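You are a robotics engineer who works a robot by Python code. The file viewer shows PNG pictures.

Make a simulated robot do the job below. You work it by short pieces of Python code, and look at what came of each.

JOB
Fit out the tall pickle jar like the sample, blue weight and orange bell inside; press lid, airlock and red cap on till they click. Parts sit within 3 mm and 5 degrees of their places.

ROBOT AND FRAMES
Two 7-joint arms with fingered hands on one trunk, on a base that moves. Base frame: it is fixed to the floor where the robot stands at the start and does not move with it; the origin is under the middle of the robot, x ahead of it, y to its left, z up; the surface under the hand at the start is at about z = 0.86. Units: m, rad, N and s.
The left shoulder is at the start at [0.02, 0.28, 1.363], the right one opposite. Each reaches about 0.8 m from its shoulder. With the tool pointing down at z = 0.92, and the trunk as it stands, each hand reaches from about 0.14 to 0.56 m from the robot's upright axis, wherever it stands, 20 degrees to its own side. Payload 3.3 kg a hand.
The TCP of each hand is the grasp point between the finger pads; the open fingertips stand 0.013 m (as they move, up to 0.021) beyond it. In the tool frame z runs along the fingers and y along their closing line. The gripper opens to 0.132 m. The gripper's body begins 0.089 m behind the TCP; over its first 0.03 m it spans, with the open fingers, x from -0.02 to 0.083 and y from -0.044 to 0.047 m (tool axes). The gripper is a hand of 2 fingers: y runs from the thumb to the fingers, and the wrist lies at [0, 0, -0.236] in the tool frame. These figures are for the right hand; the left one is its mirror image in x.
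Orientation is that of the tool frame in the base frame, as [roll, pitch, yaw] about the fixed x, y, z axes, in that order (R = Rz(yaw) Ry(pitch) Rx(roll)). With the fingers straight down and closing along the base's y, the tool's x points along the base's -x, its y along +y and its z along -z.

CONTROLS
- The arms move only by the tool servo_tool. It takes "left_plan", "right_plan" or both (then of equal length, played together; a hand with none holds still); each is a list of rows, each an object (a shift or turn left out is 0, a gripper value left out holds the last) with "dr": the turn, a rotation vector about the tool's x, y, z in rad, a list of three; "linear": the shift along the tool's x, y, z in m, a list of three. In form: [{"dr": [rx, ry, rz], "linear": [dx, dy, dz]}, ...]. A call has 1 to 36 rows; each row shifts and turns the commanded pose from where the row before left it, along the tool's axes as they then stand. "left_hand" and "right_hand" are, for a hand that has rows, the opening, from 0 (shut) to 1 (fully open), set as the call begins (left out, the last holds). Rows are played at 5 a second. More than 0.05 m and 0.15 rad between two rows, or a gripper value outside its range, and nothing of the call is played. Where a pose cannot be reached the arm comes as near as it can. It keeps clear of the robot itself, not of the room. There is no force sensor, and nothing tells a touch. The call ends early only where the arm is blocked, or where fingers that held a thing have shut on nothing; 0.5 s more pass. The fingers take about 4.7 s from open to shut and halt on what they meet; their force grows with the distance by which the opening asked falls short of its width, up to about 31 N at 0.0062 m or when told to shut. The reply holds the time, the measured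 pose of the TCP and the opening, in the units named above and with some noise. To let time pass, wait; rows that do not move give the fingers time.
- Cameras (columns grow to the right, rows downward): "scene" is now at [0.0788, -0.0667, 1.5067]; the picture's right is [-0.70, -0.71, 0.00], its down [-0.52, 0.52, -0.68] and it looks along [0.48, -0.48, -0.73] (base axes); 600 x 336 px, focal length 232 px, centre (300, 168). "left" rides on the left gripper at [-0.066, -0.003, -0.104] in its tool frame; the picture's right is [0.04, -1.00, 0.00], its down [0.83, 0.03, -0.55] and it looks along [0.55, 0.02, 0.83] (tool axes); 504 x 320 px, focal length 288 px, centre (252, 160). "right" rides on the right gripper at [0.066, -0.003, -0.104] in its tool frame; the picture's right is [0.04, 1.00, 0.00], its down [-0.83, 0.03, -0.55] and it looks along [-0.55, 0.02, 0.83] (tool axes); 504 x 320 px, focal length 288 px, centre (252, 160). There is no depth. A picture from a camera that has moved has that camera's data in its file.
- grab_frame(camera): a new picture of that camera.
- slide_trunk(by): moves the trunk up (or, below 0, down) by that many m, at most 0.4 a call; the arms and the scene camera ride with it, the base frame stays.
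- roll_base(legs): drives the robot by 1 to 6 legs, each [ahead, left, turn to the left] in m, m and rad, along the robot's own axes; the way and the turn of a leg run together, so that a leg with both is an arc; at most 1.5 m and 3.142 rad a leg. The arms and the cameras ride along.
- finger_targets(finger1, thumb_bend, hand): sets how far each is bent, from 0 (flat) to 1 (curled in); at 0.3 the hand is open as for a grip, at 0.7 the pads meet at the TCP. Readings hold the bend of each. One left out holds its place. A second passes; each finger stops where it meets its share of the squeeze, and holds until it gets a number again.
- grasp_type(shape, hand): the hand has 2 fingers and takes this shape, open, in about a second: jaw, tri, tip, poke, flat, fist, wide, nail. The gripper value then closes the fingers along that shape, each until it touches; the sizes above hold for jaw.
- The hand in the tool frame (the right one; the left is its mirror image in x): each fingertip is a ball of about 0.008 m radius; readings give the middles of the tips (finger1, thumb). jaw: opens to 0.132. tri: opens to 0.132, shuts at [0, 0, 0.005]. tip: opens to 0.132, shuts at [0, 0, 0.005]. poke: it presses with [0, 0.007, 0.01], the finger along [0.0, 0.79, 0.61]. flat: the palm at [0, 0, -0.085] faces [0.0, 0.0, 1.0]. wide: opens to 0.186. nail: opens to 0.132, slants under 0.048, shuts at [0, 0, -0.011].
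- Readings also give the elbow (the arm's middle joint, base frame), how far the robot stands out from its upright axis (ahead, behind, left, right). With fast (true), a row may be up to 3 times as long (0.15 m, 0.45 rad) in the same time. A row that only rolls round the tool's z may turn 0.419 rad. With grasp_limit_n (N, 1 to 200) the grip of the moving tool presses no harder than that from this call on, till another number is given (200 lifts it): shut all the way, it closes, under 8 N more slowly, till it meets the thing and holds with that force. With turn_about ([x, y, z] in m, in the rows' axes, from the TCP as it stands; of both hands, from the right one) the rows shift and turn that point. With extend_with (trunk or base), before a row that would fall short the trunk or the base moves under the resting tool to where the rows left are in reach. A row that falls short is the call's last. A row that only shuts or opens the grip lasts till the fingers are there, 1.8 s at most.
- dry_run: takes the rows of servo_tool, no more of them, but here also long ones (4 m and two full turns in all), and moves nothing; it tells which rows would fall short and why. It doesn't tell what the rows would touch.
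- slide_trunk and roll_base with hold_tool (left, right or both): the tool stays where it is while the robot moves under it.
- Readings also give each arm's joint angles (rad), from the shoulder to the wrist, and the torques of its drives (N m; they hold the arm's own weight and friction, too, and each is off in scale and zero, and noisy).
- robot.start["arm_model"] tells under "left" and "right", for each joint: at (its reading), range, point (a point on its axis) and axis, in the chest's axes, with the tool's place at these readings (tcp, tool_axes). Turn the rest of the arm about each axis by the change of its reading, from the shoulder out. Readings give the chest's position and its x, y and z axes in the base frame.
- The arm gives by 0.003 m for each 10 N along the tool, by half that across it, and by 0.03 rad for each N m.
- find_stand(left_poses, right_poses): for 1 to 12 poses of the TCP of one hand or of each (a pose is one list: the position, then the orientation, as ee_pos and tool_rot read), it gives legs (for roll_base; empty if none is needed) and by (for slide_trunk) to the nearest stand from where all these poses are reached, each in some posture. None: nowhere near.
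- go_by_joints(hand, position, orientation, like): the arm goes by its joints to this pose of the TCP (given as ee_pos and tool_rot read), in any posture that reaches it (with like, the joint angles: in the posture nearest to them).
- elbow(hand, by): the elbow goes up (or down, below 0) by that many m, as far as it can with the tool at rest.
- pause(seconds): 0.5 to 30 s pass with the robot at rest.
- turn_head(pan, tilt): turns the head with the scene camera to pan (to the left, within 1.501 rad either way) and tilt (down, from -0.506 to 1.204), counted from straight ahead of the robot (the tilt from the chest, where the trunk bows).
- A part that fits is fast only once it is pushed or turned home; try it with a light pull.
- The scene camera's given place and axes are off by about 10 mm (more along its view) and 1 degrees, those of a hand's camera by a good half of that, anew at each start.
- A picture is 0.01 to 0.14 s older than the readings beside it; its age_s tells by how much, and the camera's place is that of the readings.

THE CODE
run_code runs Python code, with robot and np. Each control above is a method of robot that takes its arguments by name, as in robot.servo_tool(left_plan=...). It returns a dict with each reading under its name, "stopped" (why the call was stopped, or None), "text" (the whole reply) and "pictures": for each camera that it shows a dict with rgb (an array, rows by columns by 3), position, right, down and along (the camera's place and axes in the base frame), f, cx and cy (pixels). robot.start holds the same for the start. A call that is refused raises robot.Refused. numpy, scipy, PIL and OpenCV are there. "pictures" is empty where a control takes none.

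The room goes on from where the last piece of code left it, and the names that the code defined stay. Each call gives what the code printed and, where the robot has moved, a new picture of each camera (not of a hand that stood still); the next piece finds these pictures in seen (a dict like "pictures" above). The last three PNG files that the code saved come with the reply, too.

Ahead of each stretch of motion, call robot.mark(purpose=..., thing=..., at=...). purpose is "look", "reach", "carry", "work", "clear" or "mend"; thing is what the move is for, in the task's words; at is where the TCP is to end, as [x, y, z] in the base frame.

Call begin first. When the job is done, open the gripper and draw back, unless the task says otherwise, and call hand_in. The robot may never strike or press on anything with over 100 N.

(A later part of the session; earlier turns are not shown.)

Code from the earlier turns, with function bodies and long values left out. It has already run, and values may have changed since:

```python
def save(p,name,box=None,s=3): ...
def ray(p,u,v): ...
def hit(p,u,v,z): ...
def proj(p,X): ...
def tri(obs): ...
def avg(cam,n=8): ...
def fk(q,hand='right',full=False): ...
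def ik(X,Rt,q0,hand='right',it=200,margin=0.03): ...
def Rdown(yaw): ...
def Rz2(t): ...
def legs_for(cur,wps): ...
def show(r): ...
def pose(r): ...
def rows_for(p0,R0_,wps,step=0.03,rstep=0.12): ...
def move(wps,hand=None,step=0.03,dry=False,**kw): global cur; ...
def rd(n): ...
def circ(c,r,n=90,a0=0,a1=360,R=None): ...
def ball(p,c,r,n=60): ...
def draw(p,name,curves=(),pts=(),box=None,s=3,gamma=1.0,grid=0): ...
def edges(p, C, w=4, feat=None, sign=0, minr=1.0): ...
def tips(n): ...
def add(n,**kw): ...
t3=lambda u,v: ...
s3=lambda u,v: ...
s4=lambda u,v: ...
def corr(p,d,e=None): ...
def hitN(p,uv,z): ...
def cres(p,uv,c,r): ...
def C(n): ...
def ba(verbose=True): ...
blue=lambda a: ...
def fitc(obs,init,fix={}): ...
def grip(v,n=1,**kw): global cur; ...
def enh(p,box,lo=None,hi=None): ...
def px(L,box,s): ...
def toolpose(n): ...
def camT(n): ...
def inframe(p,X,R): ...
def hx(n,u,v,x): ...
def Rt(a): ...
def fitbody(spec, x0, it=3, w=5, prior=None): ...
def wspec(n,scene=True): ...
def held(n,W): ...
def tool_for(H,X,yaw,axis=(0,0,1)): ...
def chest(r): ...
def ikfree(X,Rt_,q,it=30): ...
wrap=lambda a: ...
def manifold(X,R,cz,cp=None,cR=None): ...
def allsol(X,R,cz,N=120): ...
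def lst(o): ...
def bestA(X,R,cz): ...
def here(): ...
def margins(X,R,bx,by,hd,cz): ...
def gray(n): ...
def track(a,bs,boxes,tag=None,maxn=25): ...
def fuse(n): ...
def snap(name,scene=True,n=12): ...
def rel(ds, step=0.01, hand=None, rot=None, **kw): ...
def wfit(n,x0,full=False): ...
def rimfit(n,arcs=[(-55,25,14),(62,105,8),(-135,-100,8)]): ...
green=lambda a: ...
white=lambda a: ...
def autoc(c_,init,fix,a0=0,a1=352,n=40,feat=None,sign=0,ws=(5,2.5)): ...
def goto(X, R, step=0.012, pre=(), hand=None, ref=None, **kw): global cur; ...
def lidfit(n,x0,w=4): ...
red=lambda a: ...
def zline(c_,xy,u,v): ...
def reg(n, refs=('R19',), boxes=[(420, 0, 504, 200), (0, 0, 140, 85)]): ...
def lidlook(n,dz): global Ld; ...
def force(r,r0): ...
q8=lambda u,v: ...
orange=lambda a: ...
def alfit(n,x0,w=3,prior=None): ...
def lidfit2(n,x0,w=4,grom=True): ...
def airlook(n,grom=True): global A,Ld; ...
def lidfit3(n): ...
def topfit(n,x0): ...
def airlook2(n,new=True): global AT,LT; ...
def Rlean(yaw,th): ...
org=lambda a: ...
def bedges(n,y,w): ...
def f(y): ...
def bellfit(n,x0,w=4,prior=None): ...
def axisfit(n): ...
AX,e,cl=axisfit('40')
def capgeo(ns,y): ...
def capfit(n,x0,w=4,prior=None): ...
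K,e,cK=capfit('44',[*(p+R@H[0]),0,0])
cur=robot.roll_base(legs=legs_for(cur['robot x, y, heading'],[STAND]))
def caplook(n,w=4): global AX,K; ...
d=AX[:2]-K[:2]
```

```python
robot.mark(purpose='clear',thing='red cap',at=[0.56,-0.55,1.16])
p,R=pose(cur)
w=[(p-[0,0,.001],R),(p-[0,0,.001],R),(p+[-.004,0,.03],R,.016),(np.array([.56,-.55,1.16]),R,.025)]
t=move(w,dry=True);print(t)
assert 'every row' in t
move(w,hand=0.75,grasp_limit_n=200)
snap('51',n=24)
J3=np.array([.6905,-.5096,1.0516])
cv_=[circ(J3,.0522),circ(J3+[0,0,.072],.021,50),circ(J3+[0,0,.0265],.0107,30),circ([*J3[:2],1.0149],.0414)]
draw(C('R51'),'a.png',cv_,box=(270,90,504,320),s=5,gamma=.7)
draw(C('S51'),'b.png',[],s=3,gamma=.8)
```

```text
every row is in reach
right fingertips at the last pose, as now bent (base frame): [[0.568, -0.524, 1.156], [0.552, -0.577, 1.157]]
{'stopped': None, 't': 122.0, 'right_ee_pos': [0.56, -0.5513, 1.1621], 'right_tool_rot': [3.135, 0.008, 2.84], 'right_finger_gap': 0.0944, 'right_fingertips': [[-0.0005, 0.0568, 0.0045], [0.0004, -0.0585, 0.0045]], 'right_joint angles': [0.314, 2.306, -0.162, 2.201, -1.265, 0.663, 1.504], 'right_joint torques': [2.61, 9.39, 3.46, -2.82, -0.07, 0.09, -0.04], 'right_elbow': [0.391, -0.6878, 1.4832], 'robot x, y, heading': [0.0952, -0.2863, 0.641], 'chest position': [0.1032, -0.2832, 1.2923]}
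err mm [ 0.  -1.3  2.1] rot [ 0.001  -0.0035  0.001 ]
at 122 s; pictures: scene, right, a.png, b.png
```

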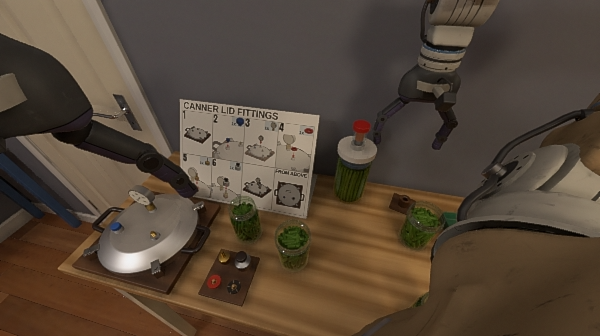

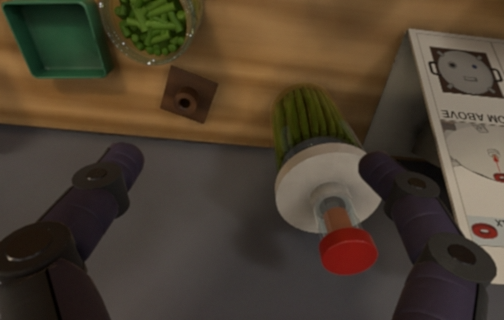

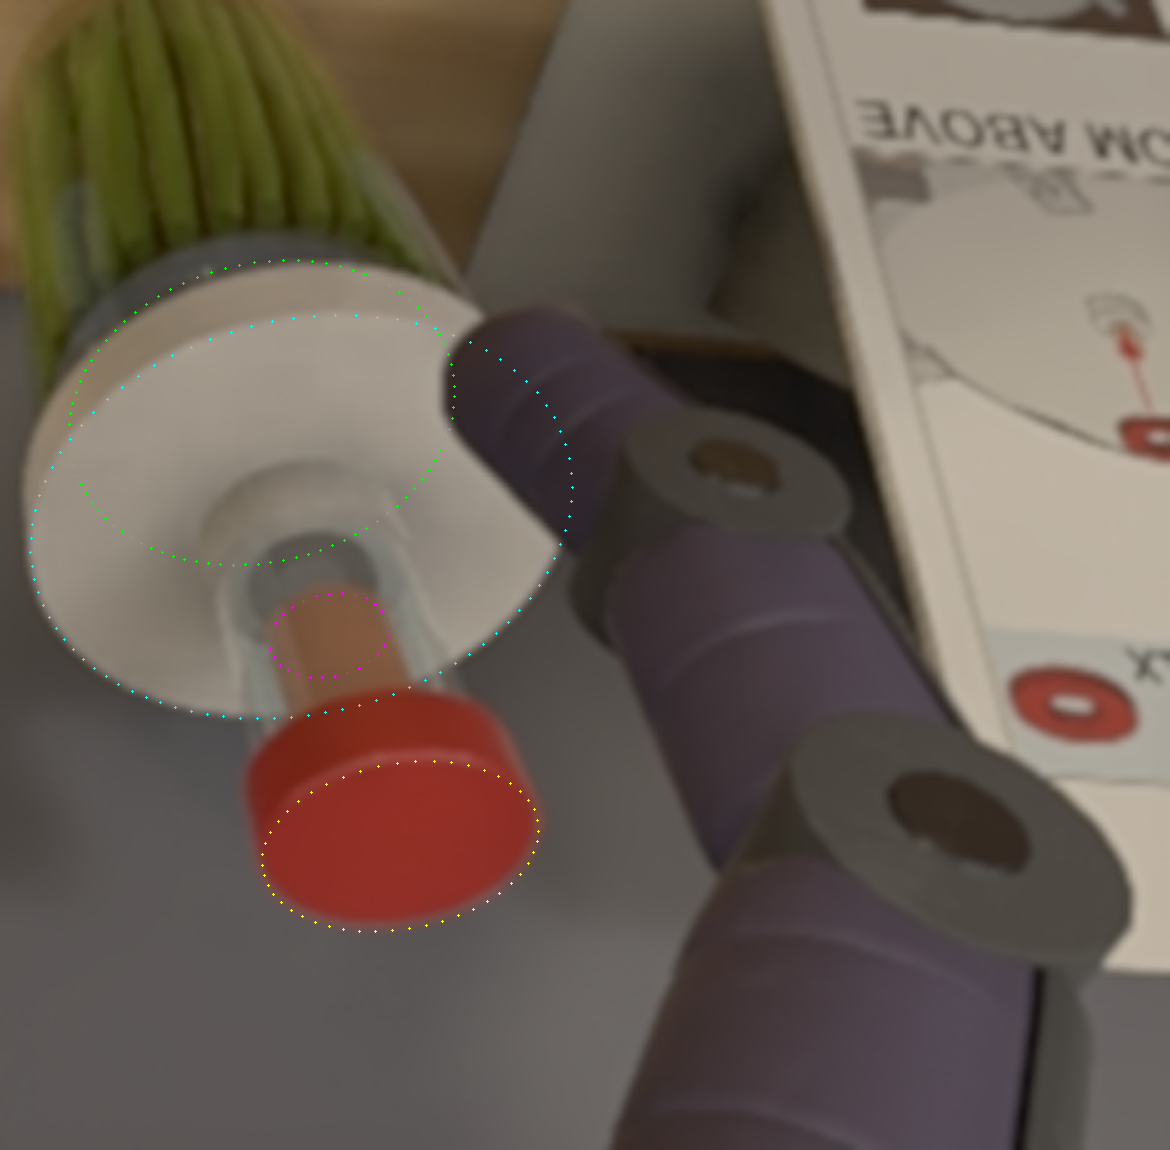

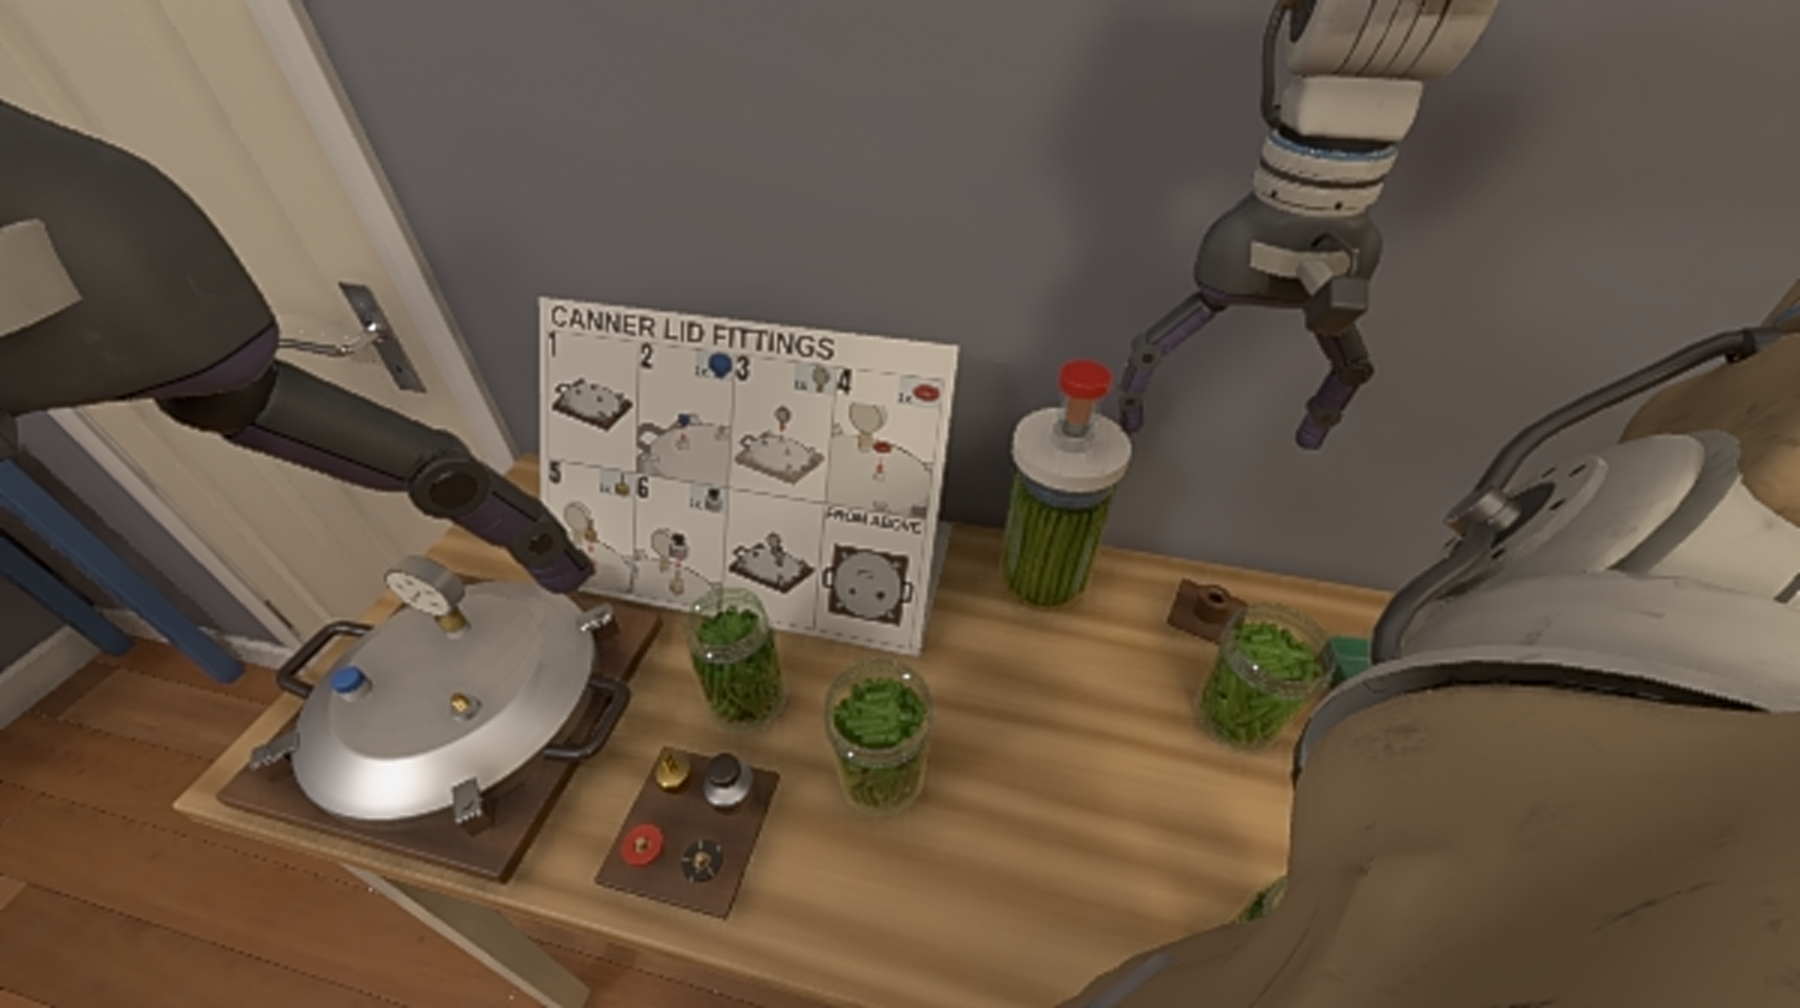

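Request:
hand_in()

```text
Handed in.
```

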